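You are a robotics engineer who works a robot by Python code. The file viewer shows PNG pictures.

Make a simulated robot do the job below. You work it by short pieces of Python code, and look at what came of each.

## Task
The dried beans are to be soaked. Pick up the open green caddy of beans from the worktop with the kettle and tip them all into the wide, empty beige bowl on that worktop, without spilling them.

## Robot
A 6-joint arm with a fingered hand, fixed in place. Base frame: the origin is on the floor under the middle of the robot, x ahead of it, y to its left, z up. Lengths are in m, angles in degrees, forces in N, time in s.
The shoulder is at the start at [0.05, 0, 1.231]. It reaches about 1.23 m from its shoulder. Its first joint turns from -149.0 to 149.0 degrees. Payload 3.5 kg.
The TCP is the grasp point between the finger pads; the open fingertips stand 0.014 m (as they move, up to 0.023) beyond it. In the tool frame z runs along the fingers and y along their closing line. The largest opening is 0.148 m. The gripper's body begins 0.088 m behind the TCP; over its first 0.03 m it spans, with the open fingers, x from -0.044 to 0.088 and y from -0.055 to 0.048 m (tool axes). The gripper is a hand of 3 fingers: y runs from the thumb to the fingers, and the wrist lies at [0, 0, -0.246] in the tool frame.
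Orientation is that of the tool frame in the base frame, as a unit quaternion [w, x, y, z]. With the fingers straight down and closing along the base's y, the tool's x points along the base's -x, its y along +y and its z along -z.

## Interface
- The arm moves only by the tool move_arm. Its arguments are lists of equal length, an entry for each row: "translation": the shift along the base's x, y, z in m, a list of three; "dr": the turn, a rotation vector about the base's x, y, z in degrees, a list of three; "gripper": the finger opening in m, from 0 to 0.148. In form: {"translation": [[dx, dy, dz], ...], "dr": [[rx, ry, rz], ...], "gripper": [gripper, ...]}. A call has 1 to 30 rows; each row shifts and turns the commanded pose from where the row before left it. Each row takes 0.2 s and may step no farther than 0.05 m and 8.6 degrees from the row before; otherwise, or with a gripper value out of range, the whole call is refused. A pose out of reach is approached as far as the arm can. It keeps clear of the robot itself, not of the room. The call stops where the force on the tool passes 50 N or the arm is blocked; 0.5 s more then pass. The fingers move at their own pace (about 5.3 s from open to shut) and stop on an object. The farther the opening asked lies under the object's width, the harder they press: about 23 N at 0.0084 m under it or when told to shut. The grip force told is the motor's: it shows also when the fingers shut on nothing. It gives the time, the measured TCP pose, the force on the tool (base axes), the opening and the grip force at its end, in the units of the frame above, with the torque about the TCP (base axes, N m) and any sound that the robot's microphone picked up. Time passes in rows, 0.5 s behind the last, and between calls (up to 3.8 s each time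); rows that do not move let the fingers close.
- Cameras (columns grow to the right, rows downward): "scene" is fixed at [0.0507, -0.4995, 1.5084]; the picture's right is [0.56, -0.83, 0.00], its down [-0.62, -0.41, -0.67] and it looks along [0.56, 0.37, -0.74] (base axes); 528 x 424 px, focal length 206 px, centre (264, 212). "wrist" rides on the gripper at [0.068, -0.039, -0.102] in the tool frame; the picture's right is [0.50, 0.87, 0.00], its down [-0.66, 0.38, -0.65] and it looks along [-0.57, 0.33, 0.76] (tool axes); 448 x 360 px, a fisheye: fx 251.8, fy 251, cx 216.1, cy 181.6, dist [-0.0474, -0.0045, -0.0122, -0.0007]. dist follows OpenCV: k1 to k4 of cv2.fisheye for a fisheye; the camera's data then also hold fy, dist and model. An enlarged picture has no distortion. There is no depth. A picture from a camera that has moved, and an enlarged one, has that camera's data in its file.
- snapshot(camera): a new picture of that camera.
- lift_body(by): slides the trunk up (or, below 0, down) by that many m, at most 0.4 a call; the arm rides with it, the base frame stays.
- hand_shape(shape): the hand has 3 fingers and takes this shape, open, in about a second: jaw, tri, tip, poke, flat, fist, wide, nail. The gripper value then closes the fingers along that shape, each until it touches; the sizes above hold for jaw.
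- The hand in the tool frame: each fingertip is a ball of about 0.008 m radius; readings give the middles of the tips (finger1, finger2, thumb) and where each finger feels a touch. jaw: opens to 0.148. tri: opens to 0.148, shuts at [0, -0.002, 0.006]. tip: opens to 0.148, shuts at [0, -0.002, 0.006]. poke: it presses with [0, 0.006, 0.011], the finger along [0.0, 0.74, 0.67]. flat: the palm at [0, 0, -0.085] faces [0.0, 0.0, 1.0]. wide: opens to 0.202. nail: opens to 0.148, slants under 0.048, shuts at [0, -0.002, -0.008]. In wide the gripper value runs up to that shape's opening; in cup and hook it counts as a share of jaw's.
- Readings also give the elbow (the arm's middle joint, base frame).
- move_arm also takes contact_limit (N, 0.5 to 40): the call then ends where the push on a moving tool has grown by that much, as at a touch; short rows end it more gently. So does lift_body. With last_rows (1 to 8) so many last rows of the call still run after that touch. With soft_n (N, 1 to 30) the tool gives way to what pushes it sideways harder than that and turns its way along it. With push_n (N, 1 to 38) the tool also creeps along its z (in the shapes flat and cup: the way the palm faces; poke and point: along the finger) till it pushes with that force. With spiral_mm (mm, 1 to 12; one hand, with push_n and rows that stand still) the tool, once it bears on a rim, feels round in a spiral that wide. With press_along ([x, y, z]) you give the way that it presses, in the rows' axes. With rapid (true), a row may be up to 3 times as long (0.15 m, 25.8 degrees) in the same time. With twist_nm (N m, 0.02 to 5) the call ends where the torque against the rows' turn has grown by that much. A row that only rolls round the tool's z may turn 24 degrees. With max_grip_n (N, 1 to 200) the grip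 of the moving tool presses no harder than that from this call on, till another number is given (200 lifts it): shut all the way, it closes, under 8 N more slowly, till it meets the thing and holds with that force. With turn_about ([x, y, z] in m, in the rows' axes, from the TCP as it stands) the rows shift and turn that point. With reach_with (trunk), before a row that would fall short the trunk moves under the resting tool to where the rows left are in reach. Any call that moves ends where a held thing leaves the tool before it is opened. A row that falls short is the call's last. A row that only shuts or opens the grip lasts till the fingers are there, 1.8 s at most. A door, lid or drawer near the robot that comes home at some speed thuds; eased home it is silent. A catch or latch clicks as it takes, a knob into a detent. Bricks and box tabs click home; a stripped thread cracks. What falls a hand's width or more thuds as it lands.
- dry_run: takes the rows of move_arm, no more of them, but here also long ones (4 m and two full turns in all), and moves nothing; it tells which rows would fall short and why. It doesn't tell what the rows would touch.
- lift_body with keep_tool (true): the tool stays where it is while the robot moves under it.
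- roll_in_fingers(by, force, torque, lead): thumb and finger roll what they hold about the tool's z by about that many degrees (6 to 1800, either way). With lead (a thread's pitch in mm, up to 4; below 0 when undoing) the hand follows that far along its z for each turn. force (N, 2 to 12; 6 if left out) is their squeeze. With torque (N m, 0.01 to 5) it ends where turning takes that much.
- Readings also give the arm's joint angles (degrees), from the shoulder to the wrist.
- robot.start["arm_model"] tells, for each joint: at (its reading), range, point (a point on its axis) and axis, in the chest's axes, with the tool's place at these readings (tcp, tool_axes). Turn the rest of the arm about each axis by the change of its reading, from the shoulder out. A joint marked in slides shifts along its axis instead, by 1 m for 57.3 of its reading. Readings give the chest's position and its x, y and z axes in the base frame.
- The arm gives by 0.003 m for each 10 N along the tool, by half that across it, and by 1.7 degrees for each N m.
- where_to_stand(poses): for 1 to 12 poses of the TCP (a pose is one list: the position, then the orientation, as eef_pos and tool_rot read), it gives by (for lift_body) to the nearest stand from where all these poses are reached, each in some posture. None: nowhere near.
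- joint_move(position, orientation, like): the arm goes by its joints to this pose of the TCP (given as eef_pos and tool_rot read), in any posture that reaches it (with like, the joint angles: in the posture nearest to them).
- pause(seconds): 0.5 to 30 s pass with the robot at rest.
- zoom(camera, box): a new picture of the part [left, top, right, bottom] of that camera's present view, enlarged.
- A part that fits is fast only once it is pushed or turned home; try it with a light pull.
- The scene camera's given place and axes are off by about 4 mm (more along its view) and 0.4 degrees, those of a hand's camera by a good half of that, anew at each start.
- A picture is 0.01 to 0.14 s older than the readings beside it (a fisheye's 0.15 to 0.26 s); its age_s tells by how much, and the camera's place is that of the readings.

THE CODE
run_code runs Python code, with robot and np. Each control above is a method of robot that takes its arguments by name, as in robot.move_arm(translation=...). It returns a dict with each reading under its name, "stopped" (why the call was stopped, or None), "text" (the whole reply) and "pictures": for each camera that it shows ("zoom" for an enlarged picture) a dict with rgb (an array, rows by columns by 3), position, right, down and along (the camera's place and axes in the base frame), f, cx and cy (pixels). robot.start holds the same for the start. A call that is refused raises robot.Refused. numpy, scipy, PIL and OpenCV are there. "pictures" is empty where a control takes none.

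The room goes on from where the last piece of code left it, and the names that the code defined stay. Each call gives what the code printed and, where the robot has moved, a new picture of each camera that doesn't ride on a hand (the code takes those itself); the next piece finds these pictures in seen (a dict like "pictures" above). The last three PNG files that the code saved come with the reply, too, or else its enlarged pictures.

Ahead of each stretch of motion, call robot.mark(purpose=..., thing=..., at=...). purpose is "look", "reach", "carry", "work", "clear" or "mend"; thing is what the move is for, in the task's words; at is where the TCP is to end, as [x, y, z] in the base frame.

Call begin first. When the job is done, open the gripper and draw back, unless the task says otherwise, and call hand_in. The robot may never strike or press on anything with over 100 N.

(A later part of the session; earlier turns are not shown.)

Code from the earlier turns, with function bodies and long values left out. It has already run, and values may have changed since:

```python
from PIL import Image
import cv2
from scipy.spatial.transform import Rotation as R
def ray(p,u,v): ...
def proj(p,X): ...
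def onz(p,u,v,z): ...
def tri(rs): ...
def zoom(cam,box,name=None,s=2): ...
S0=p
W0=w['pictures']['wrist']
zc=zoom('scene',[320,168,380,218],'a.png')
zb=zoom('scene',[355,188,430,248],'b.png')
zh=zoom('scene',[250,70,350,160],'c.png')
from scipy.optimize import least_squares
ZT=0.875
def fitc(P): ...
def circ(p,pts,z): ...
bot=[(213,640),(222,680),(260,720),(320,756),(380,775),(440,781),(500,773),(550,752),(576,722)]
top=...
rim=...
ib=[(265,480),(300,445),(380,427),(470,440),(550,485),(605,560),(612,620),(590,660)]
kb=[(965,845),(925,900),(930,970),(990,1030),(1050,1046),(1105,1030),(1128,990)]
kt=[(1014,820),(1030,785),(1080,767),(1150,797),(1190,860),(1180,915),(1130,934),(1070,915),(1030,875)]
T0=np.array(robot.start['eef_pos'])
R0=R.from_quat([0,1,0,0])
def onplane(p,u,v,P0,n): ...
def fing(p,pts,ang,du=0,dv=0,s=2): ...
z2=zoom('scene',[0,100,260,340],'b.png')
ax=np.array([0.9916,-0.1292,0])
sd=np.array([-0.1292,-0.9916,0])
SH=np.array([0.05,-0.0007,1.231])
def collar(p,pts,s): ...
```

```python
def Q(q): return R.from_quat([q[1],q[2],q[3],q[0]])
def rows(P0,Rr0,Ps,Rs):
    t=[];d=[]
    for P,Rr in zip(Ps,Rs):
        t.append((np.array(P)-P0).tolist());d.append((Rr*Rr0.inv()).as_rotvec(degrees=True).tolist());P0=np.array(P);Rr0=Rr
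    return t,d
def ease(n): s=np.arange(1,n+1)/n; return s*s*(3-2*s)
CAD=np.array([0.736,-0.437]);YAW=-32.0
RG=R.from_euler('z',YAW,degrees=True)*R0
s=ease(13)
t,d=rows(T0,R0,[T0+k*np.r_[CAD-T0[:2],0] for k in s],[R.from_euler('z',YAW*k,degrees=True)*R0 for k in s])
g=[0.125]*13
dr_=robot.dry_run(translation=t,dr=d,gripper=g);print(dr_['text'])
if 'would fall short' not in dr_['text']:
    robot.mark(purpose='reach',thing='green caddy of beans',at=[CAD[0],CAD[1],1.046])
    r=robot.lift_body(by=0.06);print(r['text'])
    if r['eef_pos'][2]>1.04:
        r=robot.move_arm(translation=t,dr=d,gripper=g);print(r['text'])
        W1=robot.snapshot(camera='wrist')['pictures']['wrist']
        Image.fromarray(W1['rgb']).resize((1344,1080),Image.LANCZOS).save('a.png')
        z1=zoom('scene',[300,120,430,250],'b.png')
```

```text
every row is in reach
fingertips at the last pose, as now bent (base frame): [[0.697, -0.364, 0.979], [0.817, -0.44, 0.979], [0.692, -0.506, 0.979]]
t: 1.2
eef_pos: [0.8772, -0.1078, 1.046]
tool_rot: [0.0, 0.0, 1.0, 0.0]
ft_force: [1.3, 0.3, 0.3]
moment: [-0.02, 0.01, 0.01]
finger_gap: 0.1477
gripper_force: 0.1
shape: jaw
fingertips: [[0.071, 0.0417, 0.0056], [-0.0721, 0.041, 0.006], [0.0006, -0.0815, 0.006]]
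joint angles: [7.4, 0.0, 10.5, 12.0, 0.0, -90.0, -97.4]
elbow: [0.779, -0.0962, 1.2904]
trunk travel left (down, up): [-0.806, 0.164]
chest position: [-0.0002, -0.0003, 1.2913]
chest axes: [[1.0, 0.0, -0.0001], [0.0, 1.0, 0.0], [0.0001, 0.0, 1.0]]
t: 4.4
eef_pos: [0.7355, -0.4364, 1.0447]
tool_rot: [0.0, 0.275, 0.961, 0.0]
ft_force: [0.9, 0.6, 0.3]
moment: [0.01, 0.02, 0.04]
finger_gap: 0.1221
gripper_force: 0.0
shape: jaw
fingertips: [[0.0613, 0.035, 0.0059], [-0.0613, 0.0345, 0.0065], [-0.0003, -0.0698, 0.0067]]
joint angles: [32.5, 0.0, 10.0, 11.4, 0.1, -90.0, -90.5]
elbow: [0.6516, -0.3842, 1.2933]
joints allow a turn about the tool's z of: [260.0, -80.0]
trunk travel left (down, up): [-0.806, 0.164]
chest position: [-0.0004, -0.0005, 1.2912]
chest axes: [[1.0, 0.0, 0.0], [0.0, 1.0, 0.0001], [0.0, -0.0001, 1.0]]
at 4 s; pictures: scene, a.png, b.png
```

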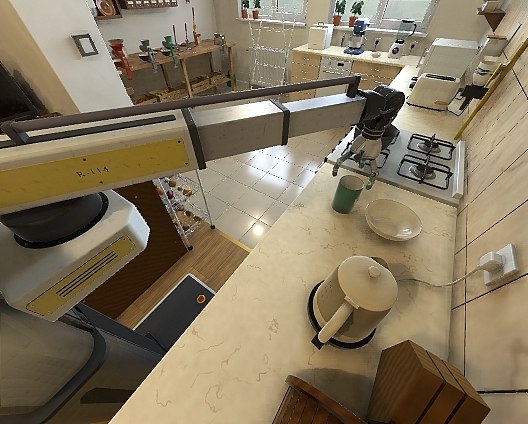

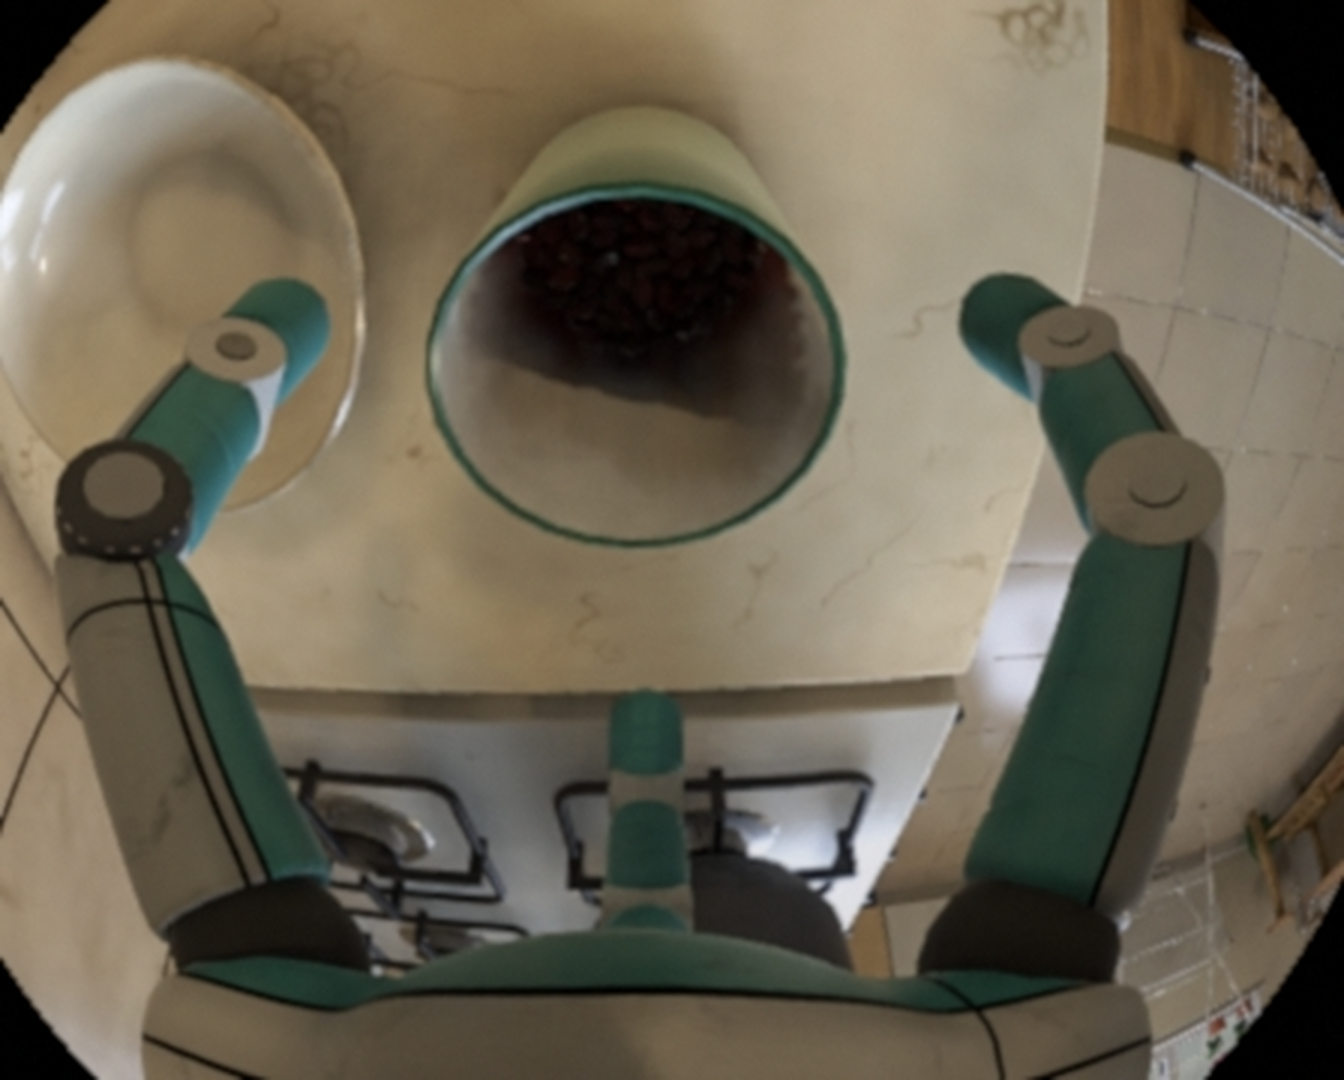

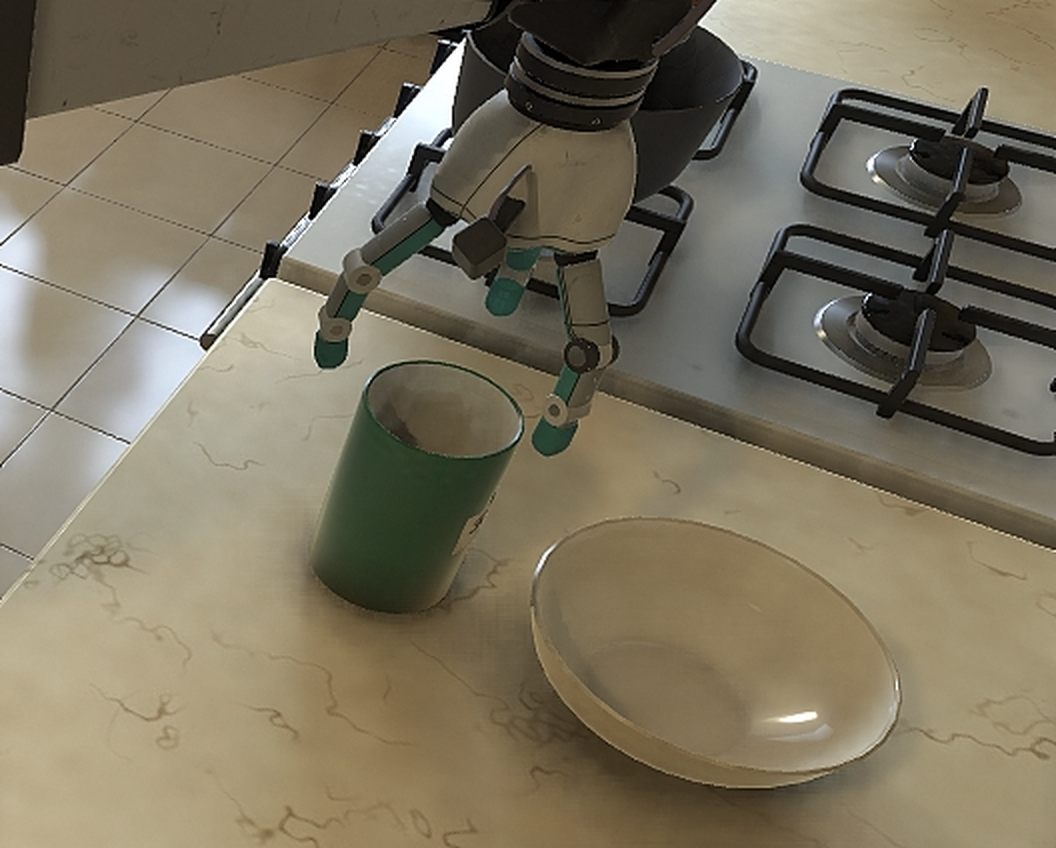

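```python
def circ3(p,pts,z): return fitc(np.array([onz(p,(u+.5)/3-.5,(v+.5)/3-.5,z) for u,v in pts]))
wt=[(426,365),(442,295),(490,233),(560,194),(635,182),(715,194),(785,238),(830,300),(846,370),(826,445),(770,505),(700,538),(635,547),(560,536),(490,497),(442,435)]
for z in (0.995,1.0,1.005,1.01):print(z,circ3(W1,wt,z),circ(zc,top,z))
wb=[(160,56),(230,72),(300,128),(350,215),(367,320),(355,400),(310,470),(240,510),(60,85),(10,160)]
for z in (0.93,0.935,0.94,0.945,0.95):print(z,circ3(W1,wb,z),circ(zb,rim,z))
print('bottom',onz(W1,640/3,107/3,ZT))
for z in (.89,.9,.91,.92):print('beans',z,onz(W1,640/3,358/3,z))
q=zoom('wrist',[140,50,290,190])
im=(255*(q['rgb']/255.)**0.55).astype(np.uint8);Image.fromarray(im).resize((896,896),Image.LANCZOS).save('a.png')
z2=zoom('scene',[335,75,425,150],'b.png')
T1=np.array(r['eef_pos']);R1=Q(r['tool_rot'])
def fing2(p,pts,ang,T,Rr,off,s=3):
    e=np.array([np.cos(np.radians(ang)),np.sin(np.radians(ang)),0]);n=np.cross(e,[0,0,1])
    n*=np.sign(n@np.array([.068,-.039,0]))
    for u,v in pts:
        X=Rr.inv().apply(onplane(p,u/s-.33,v/s-.33,T+Rr.apply(n*off),Rr.apply(n))-T)
        print('  rho %.4f z %.4f'%(X@e,X[2]))
fing2(W1,[(124,487),(235,346)],-90,T1,R1,.011);fing2(W1,[(1158,487),(1070,334)],30,T1,R1,.011)
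fing2(W0,[(105,322),(130,217)],-90,T0,R0,.011,2);fing2(W0,[(757,321),(726,215)],30,T0,R0,.011,2)
```

```text
0.995 (array([ 0.74038893, -0.43977642]), np.float64(0.0487703088218696), np.float64(0.00021428343704367578)) (array([ 0.75110736, -0.43938054]), np.float64(0.045313686139713594), np.float64(0.0003769134339551646))
1.0 (array([ 0.73764555, -0.4395631 ]), np.float64(0.047163908663054144), np.float64(0.00020722535281956814)) (array([ 0.74428609, -0.43996605]), np.float64(0.04487237637987999), np.float64(0.0003732426759306524))
1.005 (array([ 0.73490217, -0.43934978]), np.float64(0.04555750850422775), np.float64(0.00020016726859547958)) (array([ 0.73746483, -0.44055155]), np.float64(0.04443106662004177), np.float64(0.0003695719179061513))
1.01 (array([ 0.7321588 , -0.43913645]), np.float64(0.04395110834540187), np.float64(0.0001931091843713814)) (array([ 0.73064357, -0.44113705]), np.float64(0.04398975686022059), np.float64(0.00036590115988166245))
0.93 (array([ 0.72214149, -0.62815202]), np.float64(0.10118736942887321), np.float64(0.0016649764343978218)) (array([ 0.72745987, -0.62116253]), np.float64(0.09606443699010776), np.float64(0.0004081574406050499))
0.935 (array([ 0.72064145, -0.6236582 ]), np.float64(0.09885371238485476), np.float64(0.0016265775313904903)) (array([ 0.72160959, -0.62011081]), np.float64(0.09523400444350852), np.float64(0.0004046291086496111))
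0.94 (array([ 0.71914142, -0.61916438]), np.float64(0.09652005534083007), np.float64(0.0015881786283831775)) (array([ 0.71575932, -0.6190591 ]), np.float64(0.09440357189691662), np.float64(0.0004011007766941625))
0.945 (array([ 0.71764138, -0.61467056]), np.float64(0.0941863982968031), np.float64(0.0015497797253758332)) (array([ 0.70990904, -0.61800738]), np.float64(0.09357313935032484), np.float64(0.0003975724447387377))
0.95 (array([ 0.71614135, -0.61017674]), np.float64(0.09185274125277855), np.float64(0.0015113808223684948)) (array([ 0.70405877, -0.61695567]), np.float64(0.09274270680372688), np.float64(0.0003940441127832927))
bottom [ 0.69041762 -0.43775267  0.875     ]
beans 0.89 [ 0.78591467 -0.44123049  0.89      ]
beans 0.9 [ 0.78089852 -0.44092167  0.9       ]
beans 0.91 [ 0.77588237 -0.44061285  0.91      ]
beans 0.92 [ 0.77086623 -0.44030403  0.92      ]
  rho 0.0671 z -0.0523
  rho 0.0680 z -0.0222
  rho 0.0659 z -0.0515
  rho 0.0705 z -0.0206
  rho 0.0650 z -0.0479
  rho 0.0763 z -0.0191
  rho 0.0649 z -0.0475
  rho 0.0753 z -0.0173
at 4 s; pictures: a.png, b.png
```

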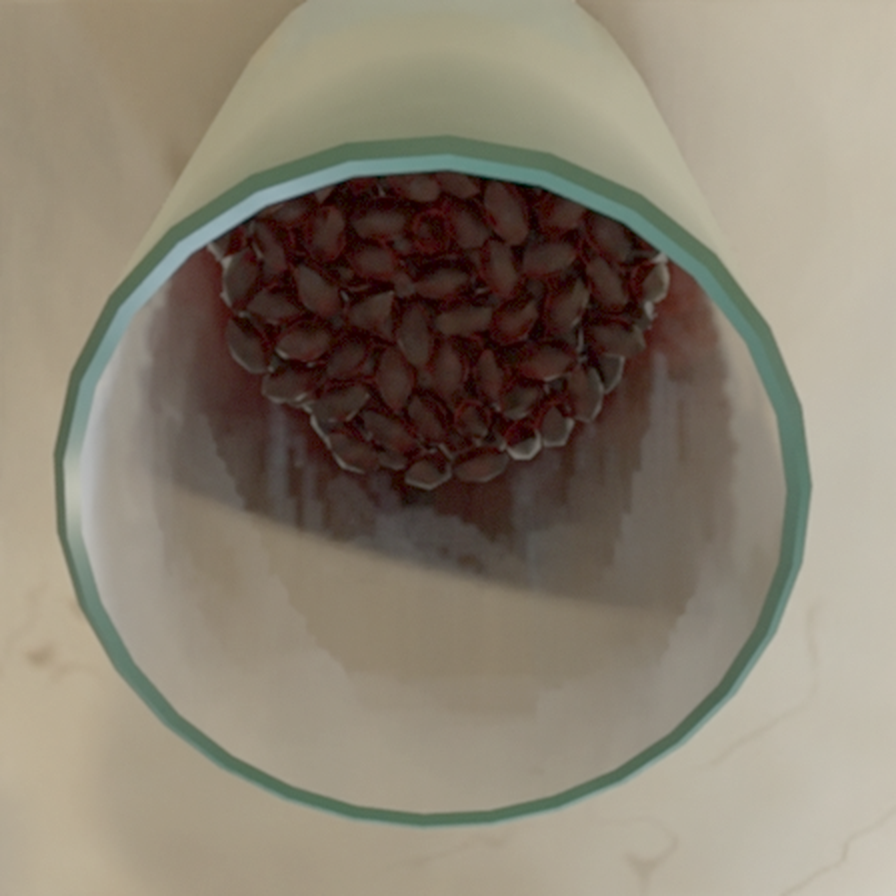

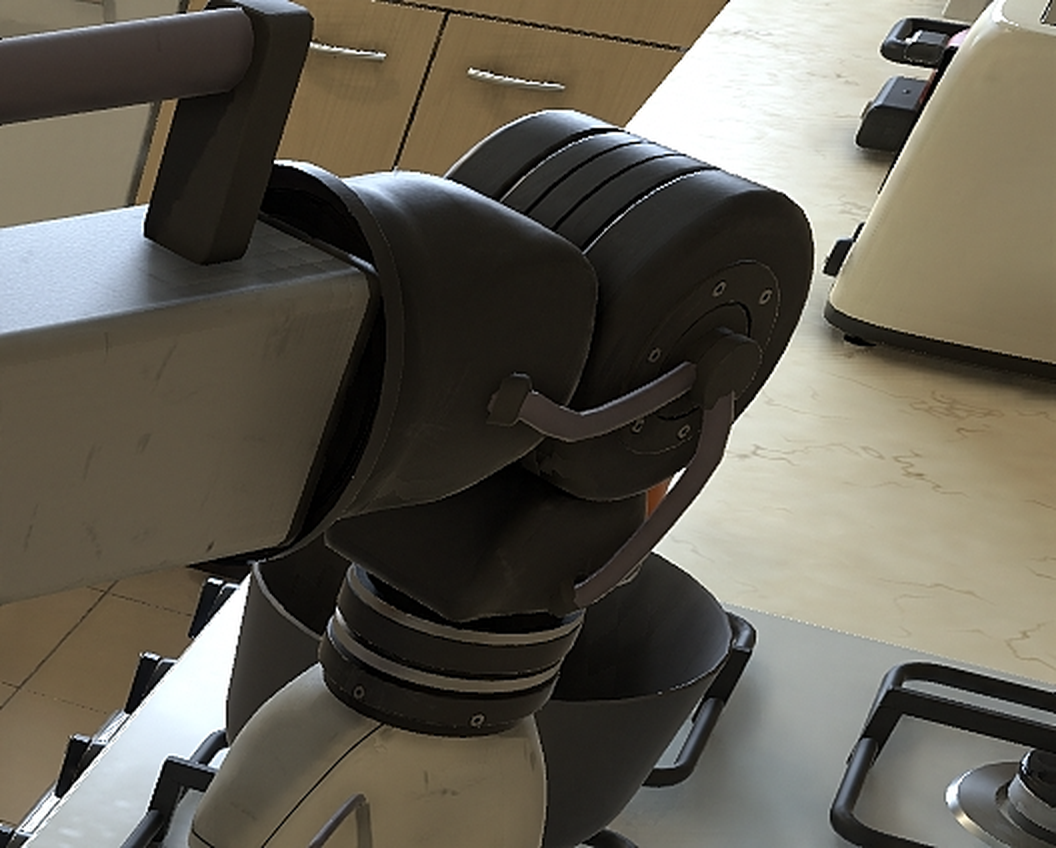

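```python
CAD=np.array([0.7342,-0.4388]);ZR=1.007;RC=0.0448
robot.mark(purpose='reach',thing='green caddy of beans',at=[CAD[0],CAD[1],0.964])
r=robot.lift_body(by=-0.081);print(r['text'])
if not r['stopped']:
    dxy=CAD-np.array(r['eef_pos'][:2])
    r=robot.move_arm(translation=[[dxy[0],dxy[1],0],[0,0,0],[0,0,0],[0,0,0]],dr=[[0,0,0]]*4,gripper=[0.11,0.078,0.078,0.078]);print(r['text'])
def look(box=[300,120,430,250]):
    global Wn,Zn
    Wn=robot.snapshot(camera='wrist')['pictures']['wrist']
    Image.fromarray((255*(Wn['rgb']/255.)**0.75).astype(np.uint8)).resize((1120,900),Image.LANCZOS).save('a.png')
    Zn=zoom('scene',box,'b.png')
look()
```

```text
t: 5.9
eef_pos: [0.7367, -0.437, 0.9646]
tool_rot: [0.0, 0.275, 0.961, 0.0]
ft_force: [0.4, 0.3, 0.5]
moment: [0.0, -0.03, -0.02]
finger_gap: 0.1221
gripper_force: 0.1
shape: jaw
fingertips: [[0.0613, 0.035, 0.0059], [-0.0613, 0.0345, 0.0065], [-0.0003, -0.0698, 0.0067]]
joint angles: [32.5, 0.0, 10.0, 11.4, 0.0, -90.0, -90.5]
elbow: [0.6516, -0.3852, 1.2087]
trunk travel left (down, up): [-0.725, 0.245]
chest position: [-0.0004, 0.0003, 1.2099]
chest axes: [[1.0, 0.0, 0.0], [0.0, 1.0, 0.0], [0.0, 0.0, 1.0]]
t: 8.1
eef_pos: [0.7332, -0.4371, 0.9635]
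tool_rot: [0.0, 0.275, 0.961, 0.0]
ft_force: [-0.6, 0.1, 0.5]
mean force: [0.02, 0.63, 0.17]
moment: [-0.01, 0.03, -0.01]
finger_gap: 0.0833
gripper_force: 13.5
shape: jaw
fingertips: [[0.0427, 0.024, 0.006], [-0.0403, 0.0216, 0.0052], [0.0004, -0.0514, 0.0062]]
touch: [[0.0393, 0.0197, 0.0058], [-0.0343, 0.0198, 0.006], [0.0003, -0.0478, 0.0069]]
joint angles: [32.6, 0.0, 9.9, 11.3, 0.0, -90.0, -90.6]
elbow: [0.6511, -0.3814, 1.2125]
joints allow a turn about the tool's z of: [260.0, -80.0]
trunk travel left (down, up): [-0.725, 0.245]
chest position: [-0.0003, 0.0002, 1.2099]
chest axes: [[1.0, 0.0, -0.0001], [0.0, 1.0, 0.0001], [0.0001, -0.0001, 1.0]]
at 8 s; pictures: scene, a.png, b.png
```

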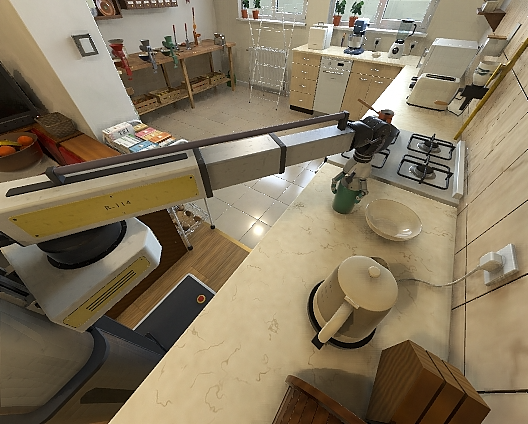

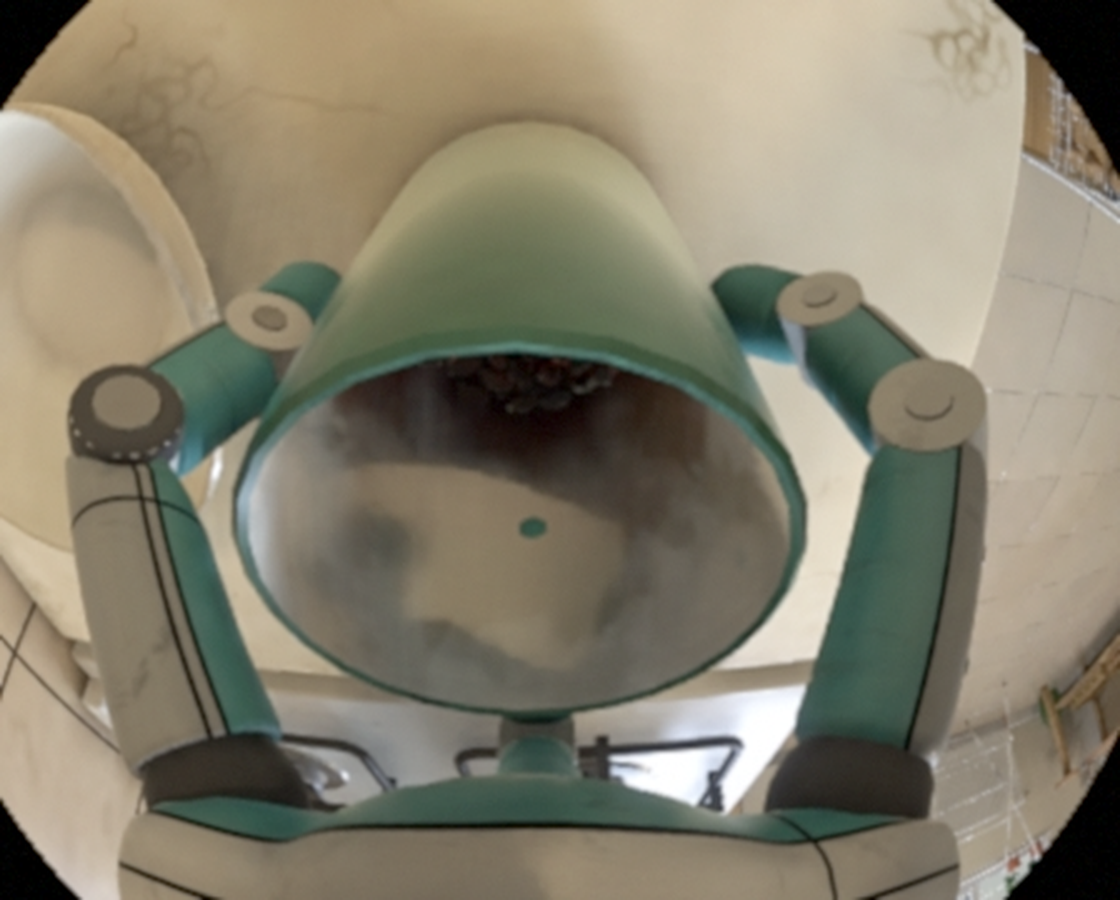

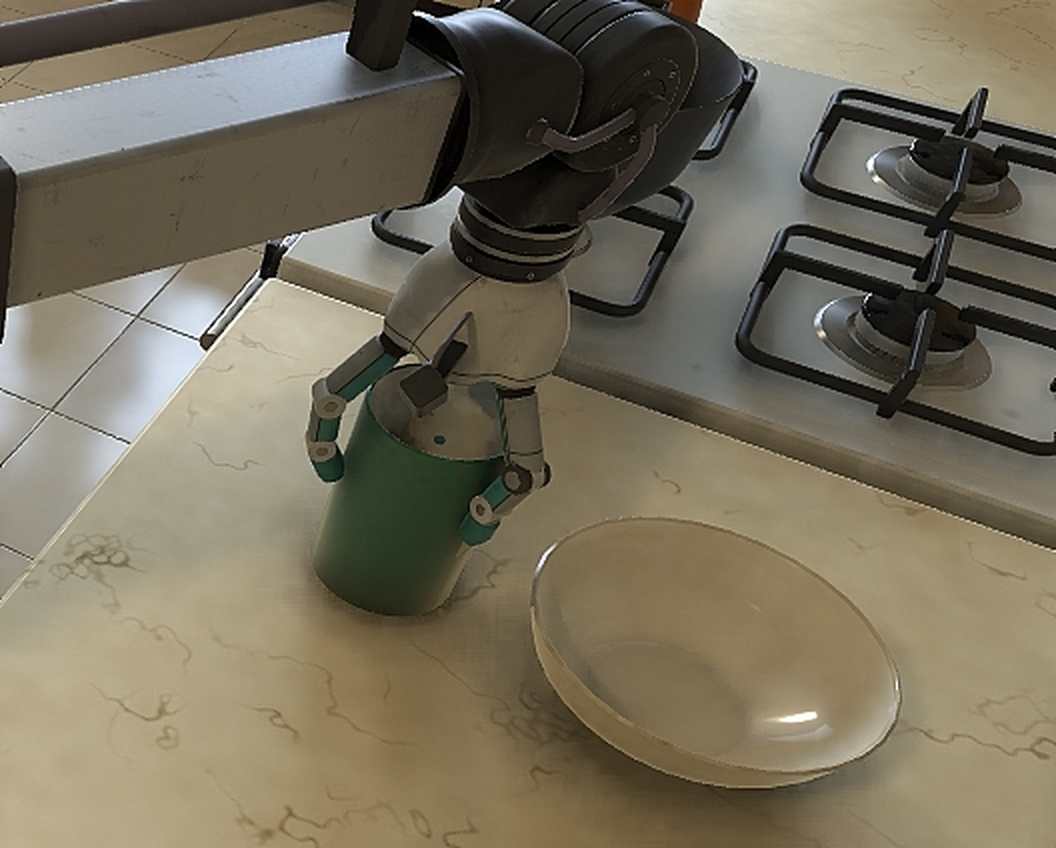

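```python
TG=np.array(r['eef_pos']);RGm=Q(r['tool_rot']);WG=Wn;G=0.078
robot.mark(purpose='carry',thing='green caddy of beans',at=[TG[0],TG[1],TG[2]+0.08])
r=robot.lift_body(by=0.08);print(r['text'])
look()
B=np.array([0.717,-0.617]);RB=0.0955;ZB=0.941
a=np.array([np.cos(np.radians(YAW)),np.sin(np.radians(YAW)),0]);u=np.array([a[1],-a[0],0])
LIP=np.array([0,RC,-0.0435]);WR=np.array([0,0,-0.2456])
def Rt(th): return R.from_rotvec(-a*th,degrees=True)*RG
def pose(th,off,zw):
    Rr=Rt(th);l=Rr.apply(LIP);w_=Rr.apply(WR)
    return np.r_[B+off*u[:2]-l[:2],zw-w_[2]],Rr
ph=np.linspace(0,2*np.pi,48,endpoint=False)
def cyl(r_,z0,z1): return np.array([[r_*np.cos(f),r_*np.sin(f),z] for z in np.linspace(z0,z1,int(abs(z1-z0)/.004)+2) for f in ph])
parts={'caddy':cyl(RC,-.0435,.0885),'palm':cyl(.048,-.085,-.136),'flange':cyl(.036,-.136,-.175),'link':cyl(.048,-.175,-.29)}
rimP=np.array([[B[0]+RB*np.cos(f),B[1]+RB*np.sin(f),ZB] for f in np.linspace(0,2*np.pi,200)])
from scipy.spatial import cKDTree
kt_=cKDTree(rimP)
def clear(P,Rr):
    o={k:round(float(kt_.query(P+Rr.apply(v))[0].min()),3) for k,v in parts.items()}
    o['top']=round(float(min((P+Rr.apply(v))[:,2].min() for v in parts.values())-ZT),3);o['lipz']=round(float((P+Rr.apply(LIP))[2]),3)
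    return o
for th,zw in [(68,1.10),(84,1.03),(96,.99),(106,.965),(112,.955),(120,.955),(130,.955)]:
    for off in (0.02,0.035):print(th,zw,off,clear(*pose(th,off,zw)),(pose(th,off,zw)[0]+Rt(th).apply(WR)).round(3))
```

```text
t: 9.6
eef_pos: [0.7333, -0.4366, 1.0455]
tool_rot: [0.0, 0.275, 0.961, 0.0]
ft_force: [0.1, 0.1, -3.1]
moment: [-0.01, -0.03, 0.01]
finger_gap: 0.0835
gripper_force: 15.3
shape: jaw
fingertips: [[0.0431, 0.0229, 0.0056], [-0.039, 0.0228, 0.0057], [-0.0001, -0.0525, 0.005]]
touch: [[0.0393, 0.0193, 0.0063], [-0.0334, 0.0205, 0.0069], [0.0008, -0.0483, 0.0056]]
joint angles: [32.6, 0.0, 9.9, 11.3, 0.1, -90.0, -90.7]
elbow: [0.6504, -0.3847, 1.2913]
trunk travel left (down, up): [-0.805, 0.165]
chest position: [0.0002, -0.0003, 1.2919]
chest axes: [[1.0, 0.0, -0.0003], [0.0, 1.0, 0.0002], [0.0003, -0.0002, 1.0]]
68 1.1 0.02 {'caddy': 0.011, 'palm': 0.079, 'flange': 0.091, 'link': 0.088, 'top': 0.058, 'lipz': 0.983} [ 0.797 -0.489  1.1  ]
68 1.1 0.035 {'caddy': 0.016, 'palm': 0.085, 'flange': 0.096, 'link': 0.088, 'top': 0.058, 'lipz': 0.983} [ 0.789 -0.502  1.1  ]
84 1.03 0.02 {'caddy': 0.015, 'palm': 0.038, 'flange': 0.044, 'link': 0.037, 'top': 0.076, 'lipz': 0.964} [ 0.81  -0.467  1.03 ]
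84 1.03 0.035 {'caddy': 0.017, 'palm': 0.048, 'flange': 0.046, 'link': 0.034, 'top': 0.076, 'lipz': 0.964} [ 0.802 -0.48   1.03 ]
96 0.99 0.02 {'caddy': 0.033, 'palm': 0.027, 'flange': 0.022, 'link': 0.017, 'top': 0.063, 'lipz': 0.967} [ 0.815 -0.46   0.99 ]
96 0.99 0.035 {'caddy': 0.032, 'palm': 0.038, 'flange': 0.021, 'link': 0.009, 'top': 0.063, 'lipz': 0.967} [ 0.807 -0.472  0.99 ]
106 0.965 0.02 {'caddy': 0.056, 'palm': 0.026, 'flange': 0.012, 'link': 0.01, 'top': 0.032, 'lipz': 0.978} [ 0.816 -0.459  0.965]
106 0.965 0.035 {'caddy': 0.052, 'palm': 0.036, 'flange': 0.009, 'link': 0.002, 'top': 0.032, 'lipz': 0.978} [ 0.808 -0.471  0.965]
112 0.955 0.02 {'caddy': 0.073, 'palm': 0.029, 'flange': 0.01, 'link': 0.007, 'top': 0.019, 'lipz': 0.989} [ 0.815 -0.461  0.955]
112 0.955 0.035 {'caddy': 0.067, 'palm': 0.039, 'flange': 0.009, 'link': 0.001, 'top': 0.019, 'lipz': 0.989} [ 0.807 -0.474  0.955]
120 0.955 0.02 {'caddy': 0.104, 'palm': 0.044, 'flange': 0.018, 'link': 0.005, 'top': 0.016, 'lipz': 1.017} [ 0.811 -0.467  0.955]
120 0.955 0.035 {'caddy': 0.096, 'palm': 0.052, 'flange': 0.022, 'link': 0.001, 'top': 0.016, 'lipz': 1.017} [ 0.803 -0.479  0.955]
130 0.955 0.02 {'caddy': 0.133, 'palm': 0.064, 'flange': 0.033, 'link': 0.007, 'top': 0.015, 'lipz': 1.051} [ 0.804 -0.478  0.955]
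130 0.955 0.035 {'caddy': 0.125, 'palm': 0.071, 'flange': 0.04, 'link': 0.002, 'top': 0.015, 'lipz': 1.051} [ 0.796 -0.491  0.955]
at 10 s; pictures: scene, a.png, b.png
```

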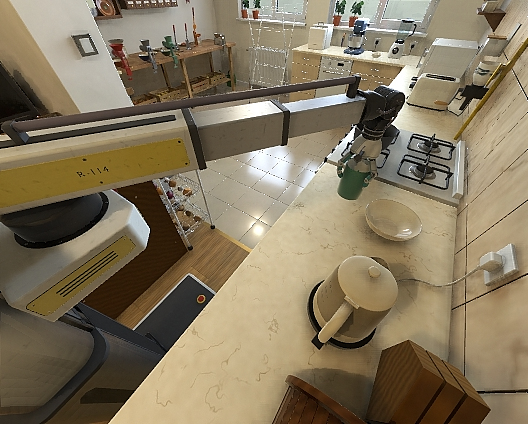

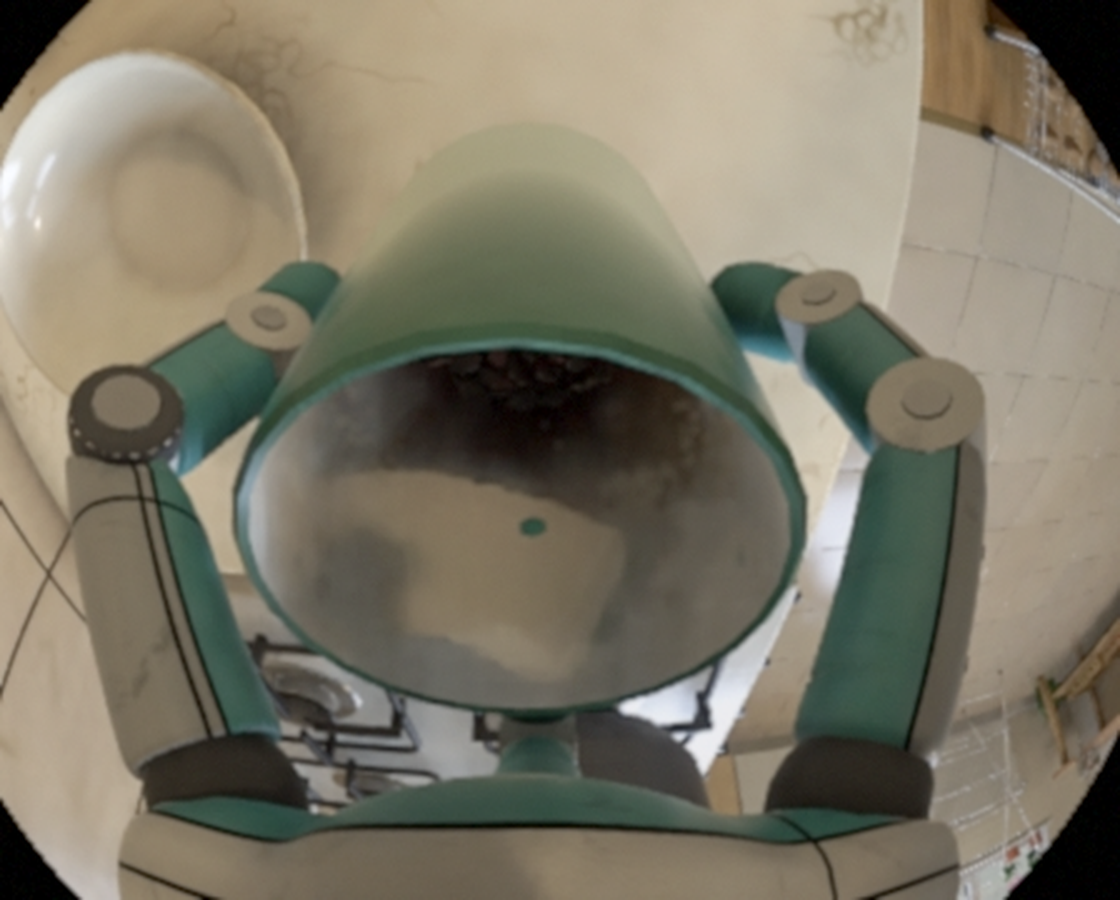

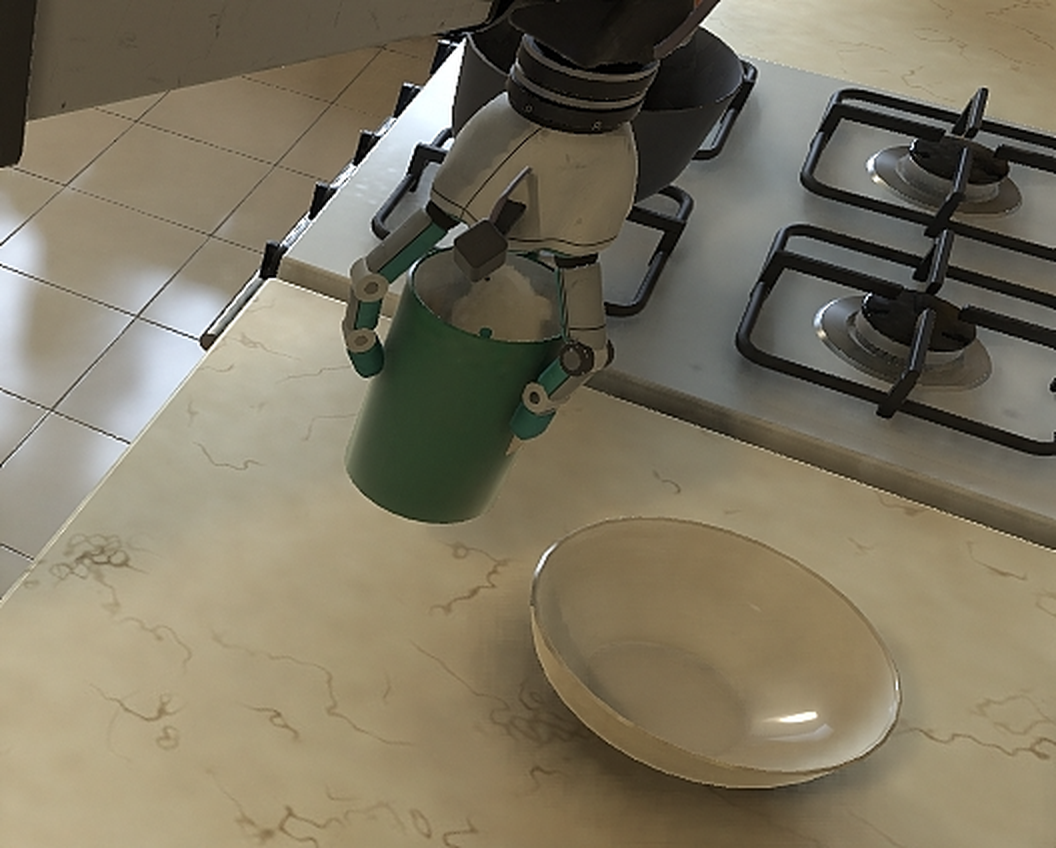

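```python
def wrist(r): return np.array(r['eef_pos'])+Q(r['tool_rot']).apply(WR)
def swing(W0_,th0,W1_,th1,s):
    Ps=[];Rs=[]
    for k in s:
        Rr=Rt(th0+(th1-th0)*k);Ps.append(W0_+(W1_-W0_)*k-Rr.apply(WR));Rs.append(Rr)
    t,d=rows(W0_-Rt(th0).apply(WR),Rt(th0),Ps,Rs)
    return t,d,Ps,Rs
Wc=np.r_[CAD,1.291];WUP=Wc.copy()
P,Rr=pose(68,0.02,Wc[2]);Wt=P+Rr.apply(WR)
t,d,Ps,Rs=swing(Wc,0,Wt,68,ease(22))
print(min(clear(p_,r_)['caddy'] for p_,r_ in zip(Ps,Rs)))
dr_=robot.dry_run(translation=t,dr=d,gripper=[G]*len(t));print(dr_['text'])
if 'would fall short' not in dr_['text']:
    robot.mark(purpose='carry',thing='green caddy of beans',at=P.tolist())
    r=robot.move_arm(translation=t,dr=d,gripper=[G]*len(t));print(r['text']);print(P,wrist(r),Wt)
    Wc=Wt;TH=68
    look([330,80,500,250])
```

```text
0.021
every row is in reach
fingertips at the last pose, as now bent (base frame): [[0.64, -0.655, 1.174], [0.709, -0.699, 1.175], [0.661, -0.702, 1.245]]
t: 14.2
eef_pos: [0.6751, -0.6804, 1.1969]
tool_rot: [-0.153, 0.228, 0.799, -0.535]
ft_force: [0.2, 0.5, -3.3]
moment: [0.08, -0.08, -0.07]
finger_gap: 0.0833
gripper_force: 14.4
shape: jaw
fingertips: [[0.0427, 0.0219, 0.0058], [-0.0407, 0.0208, 0.0047], [-0.0001, -0.0525, 0.005]]
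touch: [[0.0384, 0.0192, 0.0072], [-0.0346, 0.0195, 0.0059], [-0.0003, -0.0477, 0.0056]]
joint angles: [33.2, 0.0, 12.3, 13.6, -67.7, -89.0, -90.5]
elbow: [0.7134, -0.4332, 1.2898]
joints allow a turn about the tool's z of: [260.0, -80.0]
trunk travel left (down, up): [-0.805, 0.165]
chest position: [0.0001, -0.0004, 1.2914]
chest axes: [[1.0, 0.0, -0.0002], [0.0, 1.0, 0.0003], [0.0002, -0.0003, 1.0]]
[ 0.67613534 -0.68239712  1.19899662] [ 0.79506202 -0.48756788  1.29041067] [ 0.79680663 -0.4892827   1.291     ]
at 15 s; pictures: scene, a.png, b.png
```

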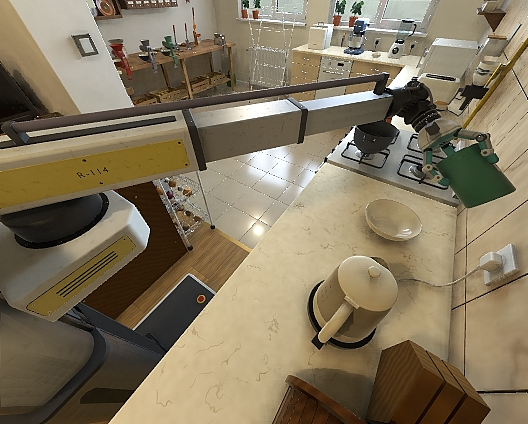

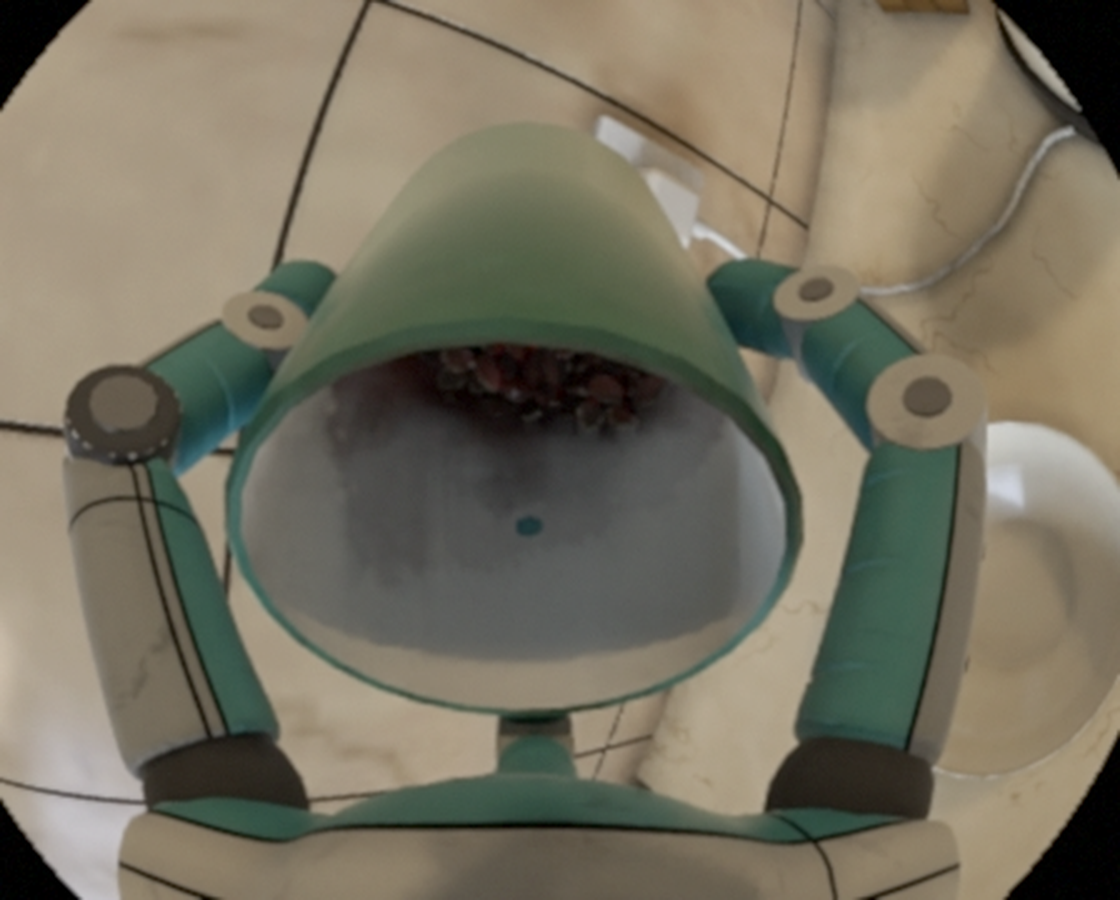

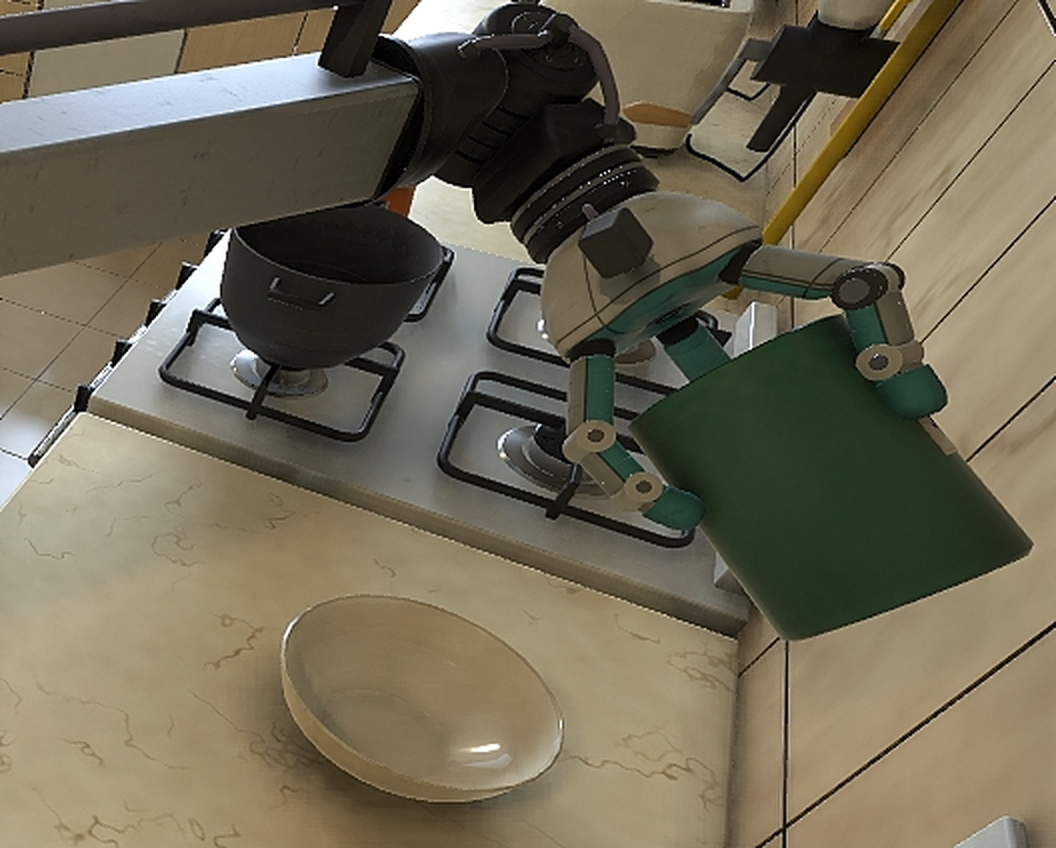

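```python
def lower(zw,purpose='work',thing='beans into the beige bowl',**k):
    global r,Wc
    dz=zw-r['chest position'][2]
    robot.mark(purpose=purpose,thing=thing,at=(np.array(r['eef_pos'])+[0,0,dz]).tolist())
    r=robot.lift_body(by=float(dz),**k);Wc=np.r_[Wc[:2],r['chest position'][2]]
    print('lift',r['stopped'],r['eef_pos'],r['ft_force'],wrist(r).round(4),clear(np.array(r['eef_pos']),Q(r['tool_rot'])))
    return not r['stopped']
def tilt(th,off,n,lin=False):
    global r,Wc,TH
    P,Rr=pose(th,off,Wc[2]);Wt=P+Rr.apply(WR)
    t,d,Ps,Rs=swing(Wc,TH,Wt,th,np.arange(1,n+1)/n if lin else ease(n))
    dr_=robot.dry_run(translation=t,dr=d,gripper=[G]*len(t))
    assert 'would fall short' not in dr_['text'],dr_['text']
    robot.mark(purpose='work',thing='beans into the beige bowl',at=P.tolist())
    r=robot.move_arm(translation=t,dr=d,gripper=[G]*len(t));print(r['text']);print(P.round(4),wrist(r).round(4),clear(np.array(r['eef_pos']),Q(r['tool_rot'])))
    Wc=Wt;TH=th
    return not r['stopped']
def overlay():
    im=np.array(Image.open('b.png').convert('RGB'))
    for k,v in parts.items():
        for vv in (v[:48],v[-48:]):
            pp=proj(Zn,np.array(r['eef_pos'])+Q(r['tool_rot']).apply(vv))*2
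            cv2.polylines(im,[pp.astype(np.int32)],True,(255,0,0),1)
    cv2.polylines(im,[(proj(Zn,rimP)*2).astype(np.int32)],True,(0,0,255),1)
    Image.fromarray(im).save('c.png')
if lower(1.108,'carry','green caddy of beans'): tilt(84,0.022,9)
look([320,125,470,250]);overlay()
```

```text
lift None [0.6756, -0.6805, 1.0138] [0.3, -0.5, -2.7] [ 0.796  -0.4876  1.1066] {'caddy': 0.015, 'palm': 0.084, 'flange': 0.096, 'link': 0.095, 'top': 0.064, 'lipz': 0.989}
t: 19.4
eef_pos: [0.6782, -0.6745, 1.0804]
tool_rot: [-0.185, 0.205, 0.715, -0.642]
ft_force: [-0.9, 0.5, -2.6]
moment: [0.08, -0.05, -0.04]
finger_gap: 0.0833
gripper_force: 14.6
shape: jaw
fingertips: [[0.0427, 0.0219, 0.0058], [-0.0402, 0.0197, 0.0056], [-0.0001, -0.0525, 0.005]]
touch: [[0.0387, 0.017, 0.0059], [-0.0354, 0.0173, 0.0049], [0.0, -0.0481, 0.0062]]
joint angles: [31.6, 0.0, 12.3, 13.5, -83.9, -90.4, -90.1]
elbow: [0.7255, -0.413, 1.1053]
joints allow a turn about the tool's z of: [260.0, -80.0]
trunk travel left (down, up): [-0.622, 0.348]
chest position: [-0.0002, -0.0005, 1.1066]
chest axes: [[1.0, 0.0, -0.0002], [0.0, 1.0, 0.0003], [0.0002, -0.0003, 1.0]]
[ 0.6799 -0.6763  1.0807] [ 0.8079 -0.4676  1.1067] {'caddy': 0.091, 'palm': 0.109, 'flange': 0.12, 'link': 0.111, 'top': 0.151, 'lipz': 1.041}
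at 20 s; pictures: scene, a.png, b.png, c.png
```

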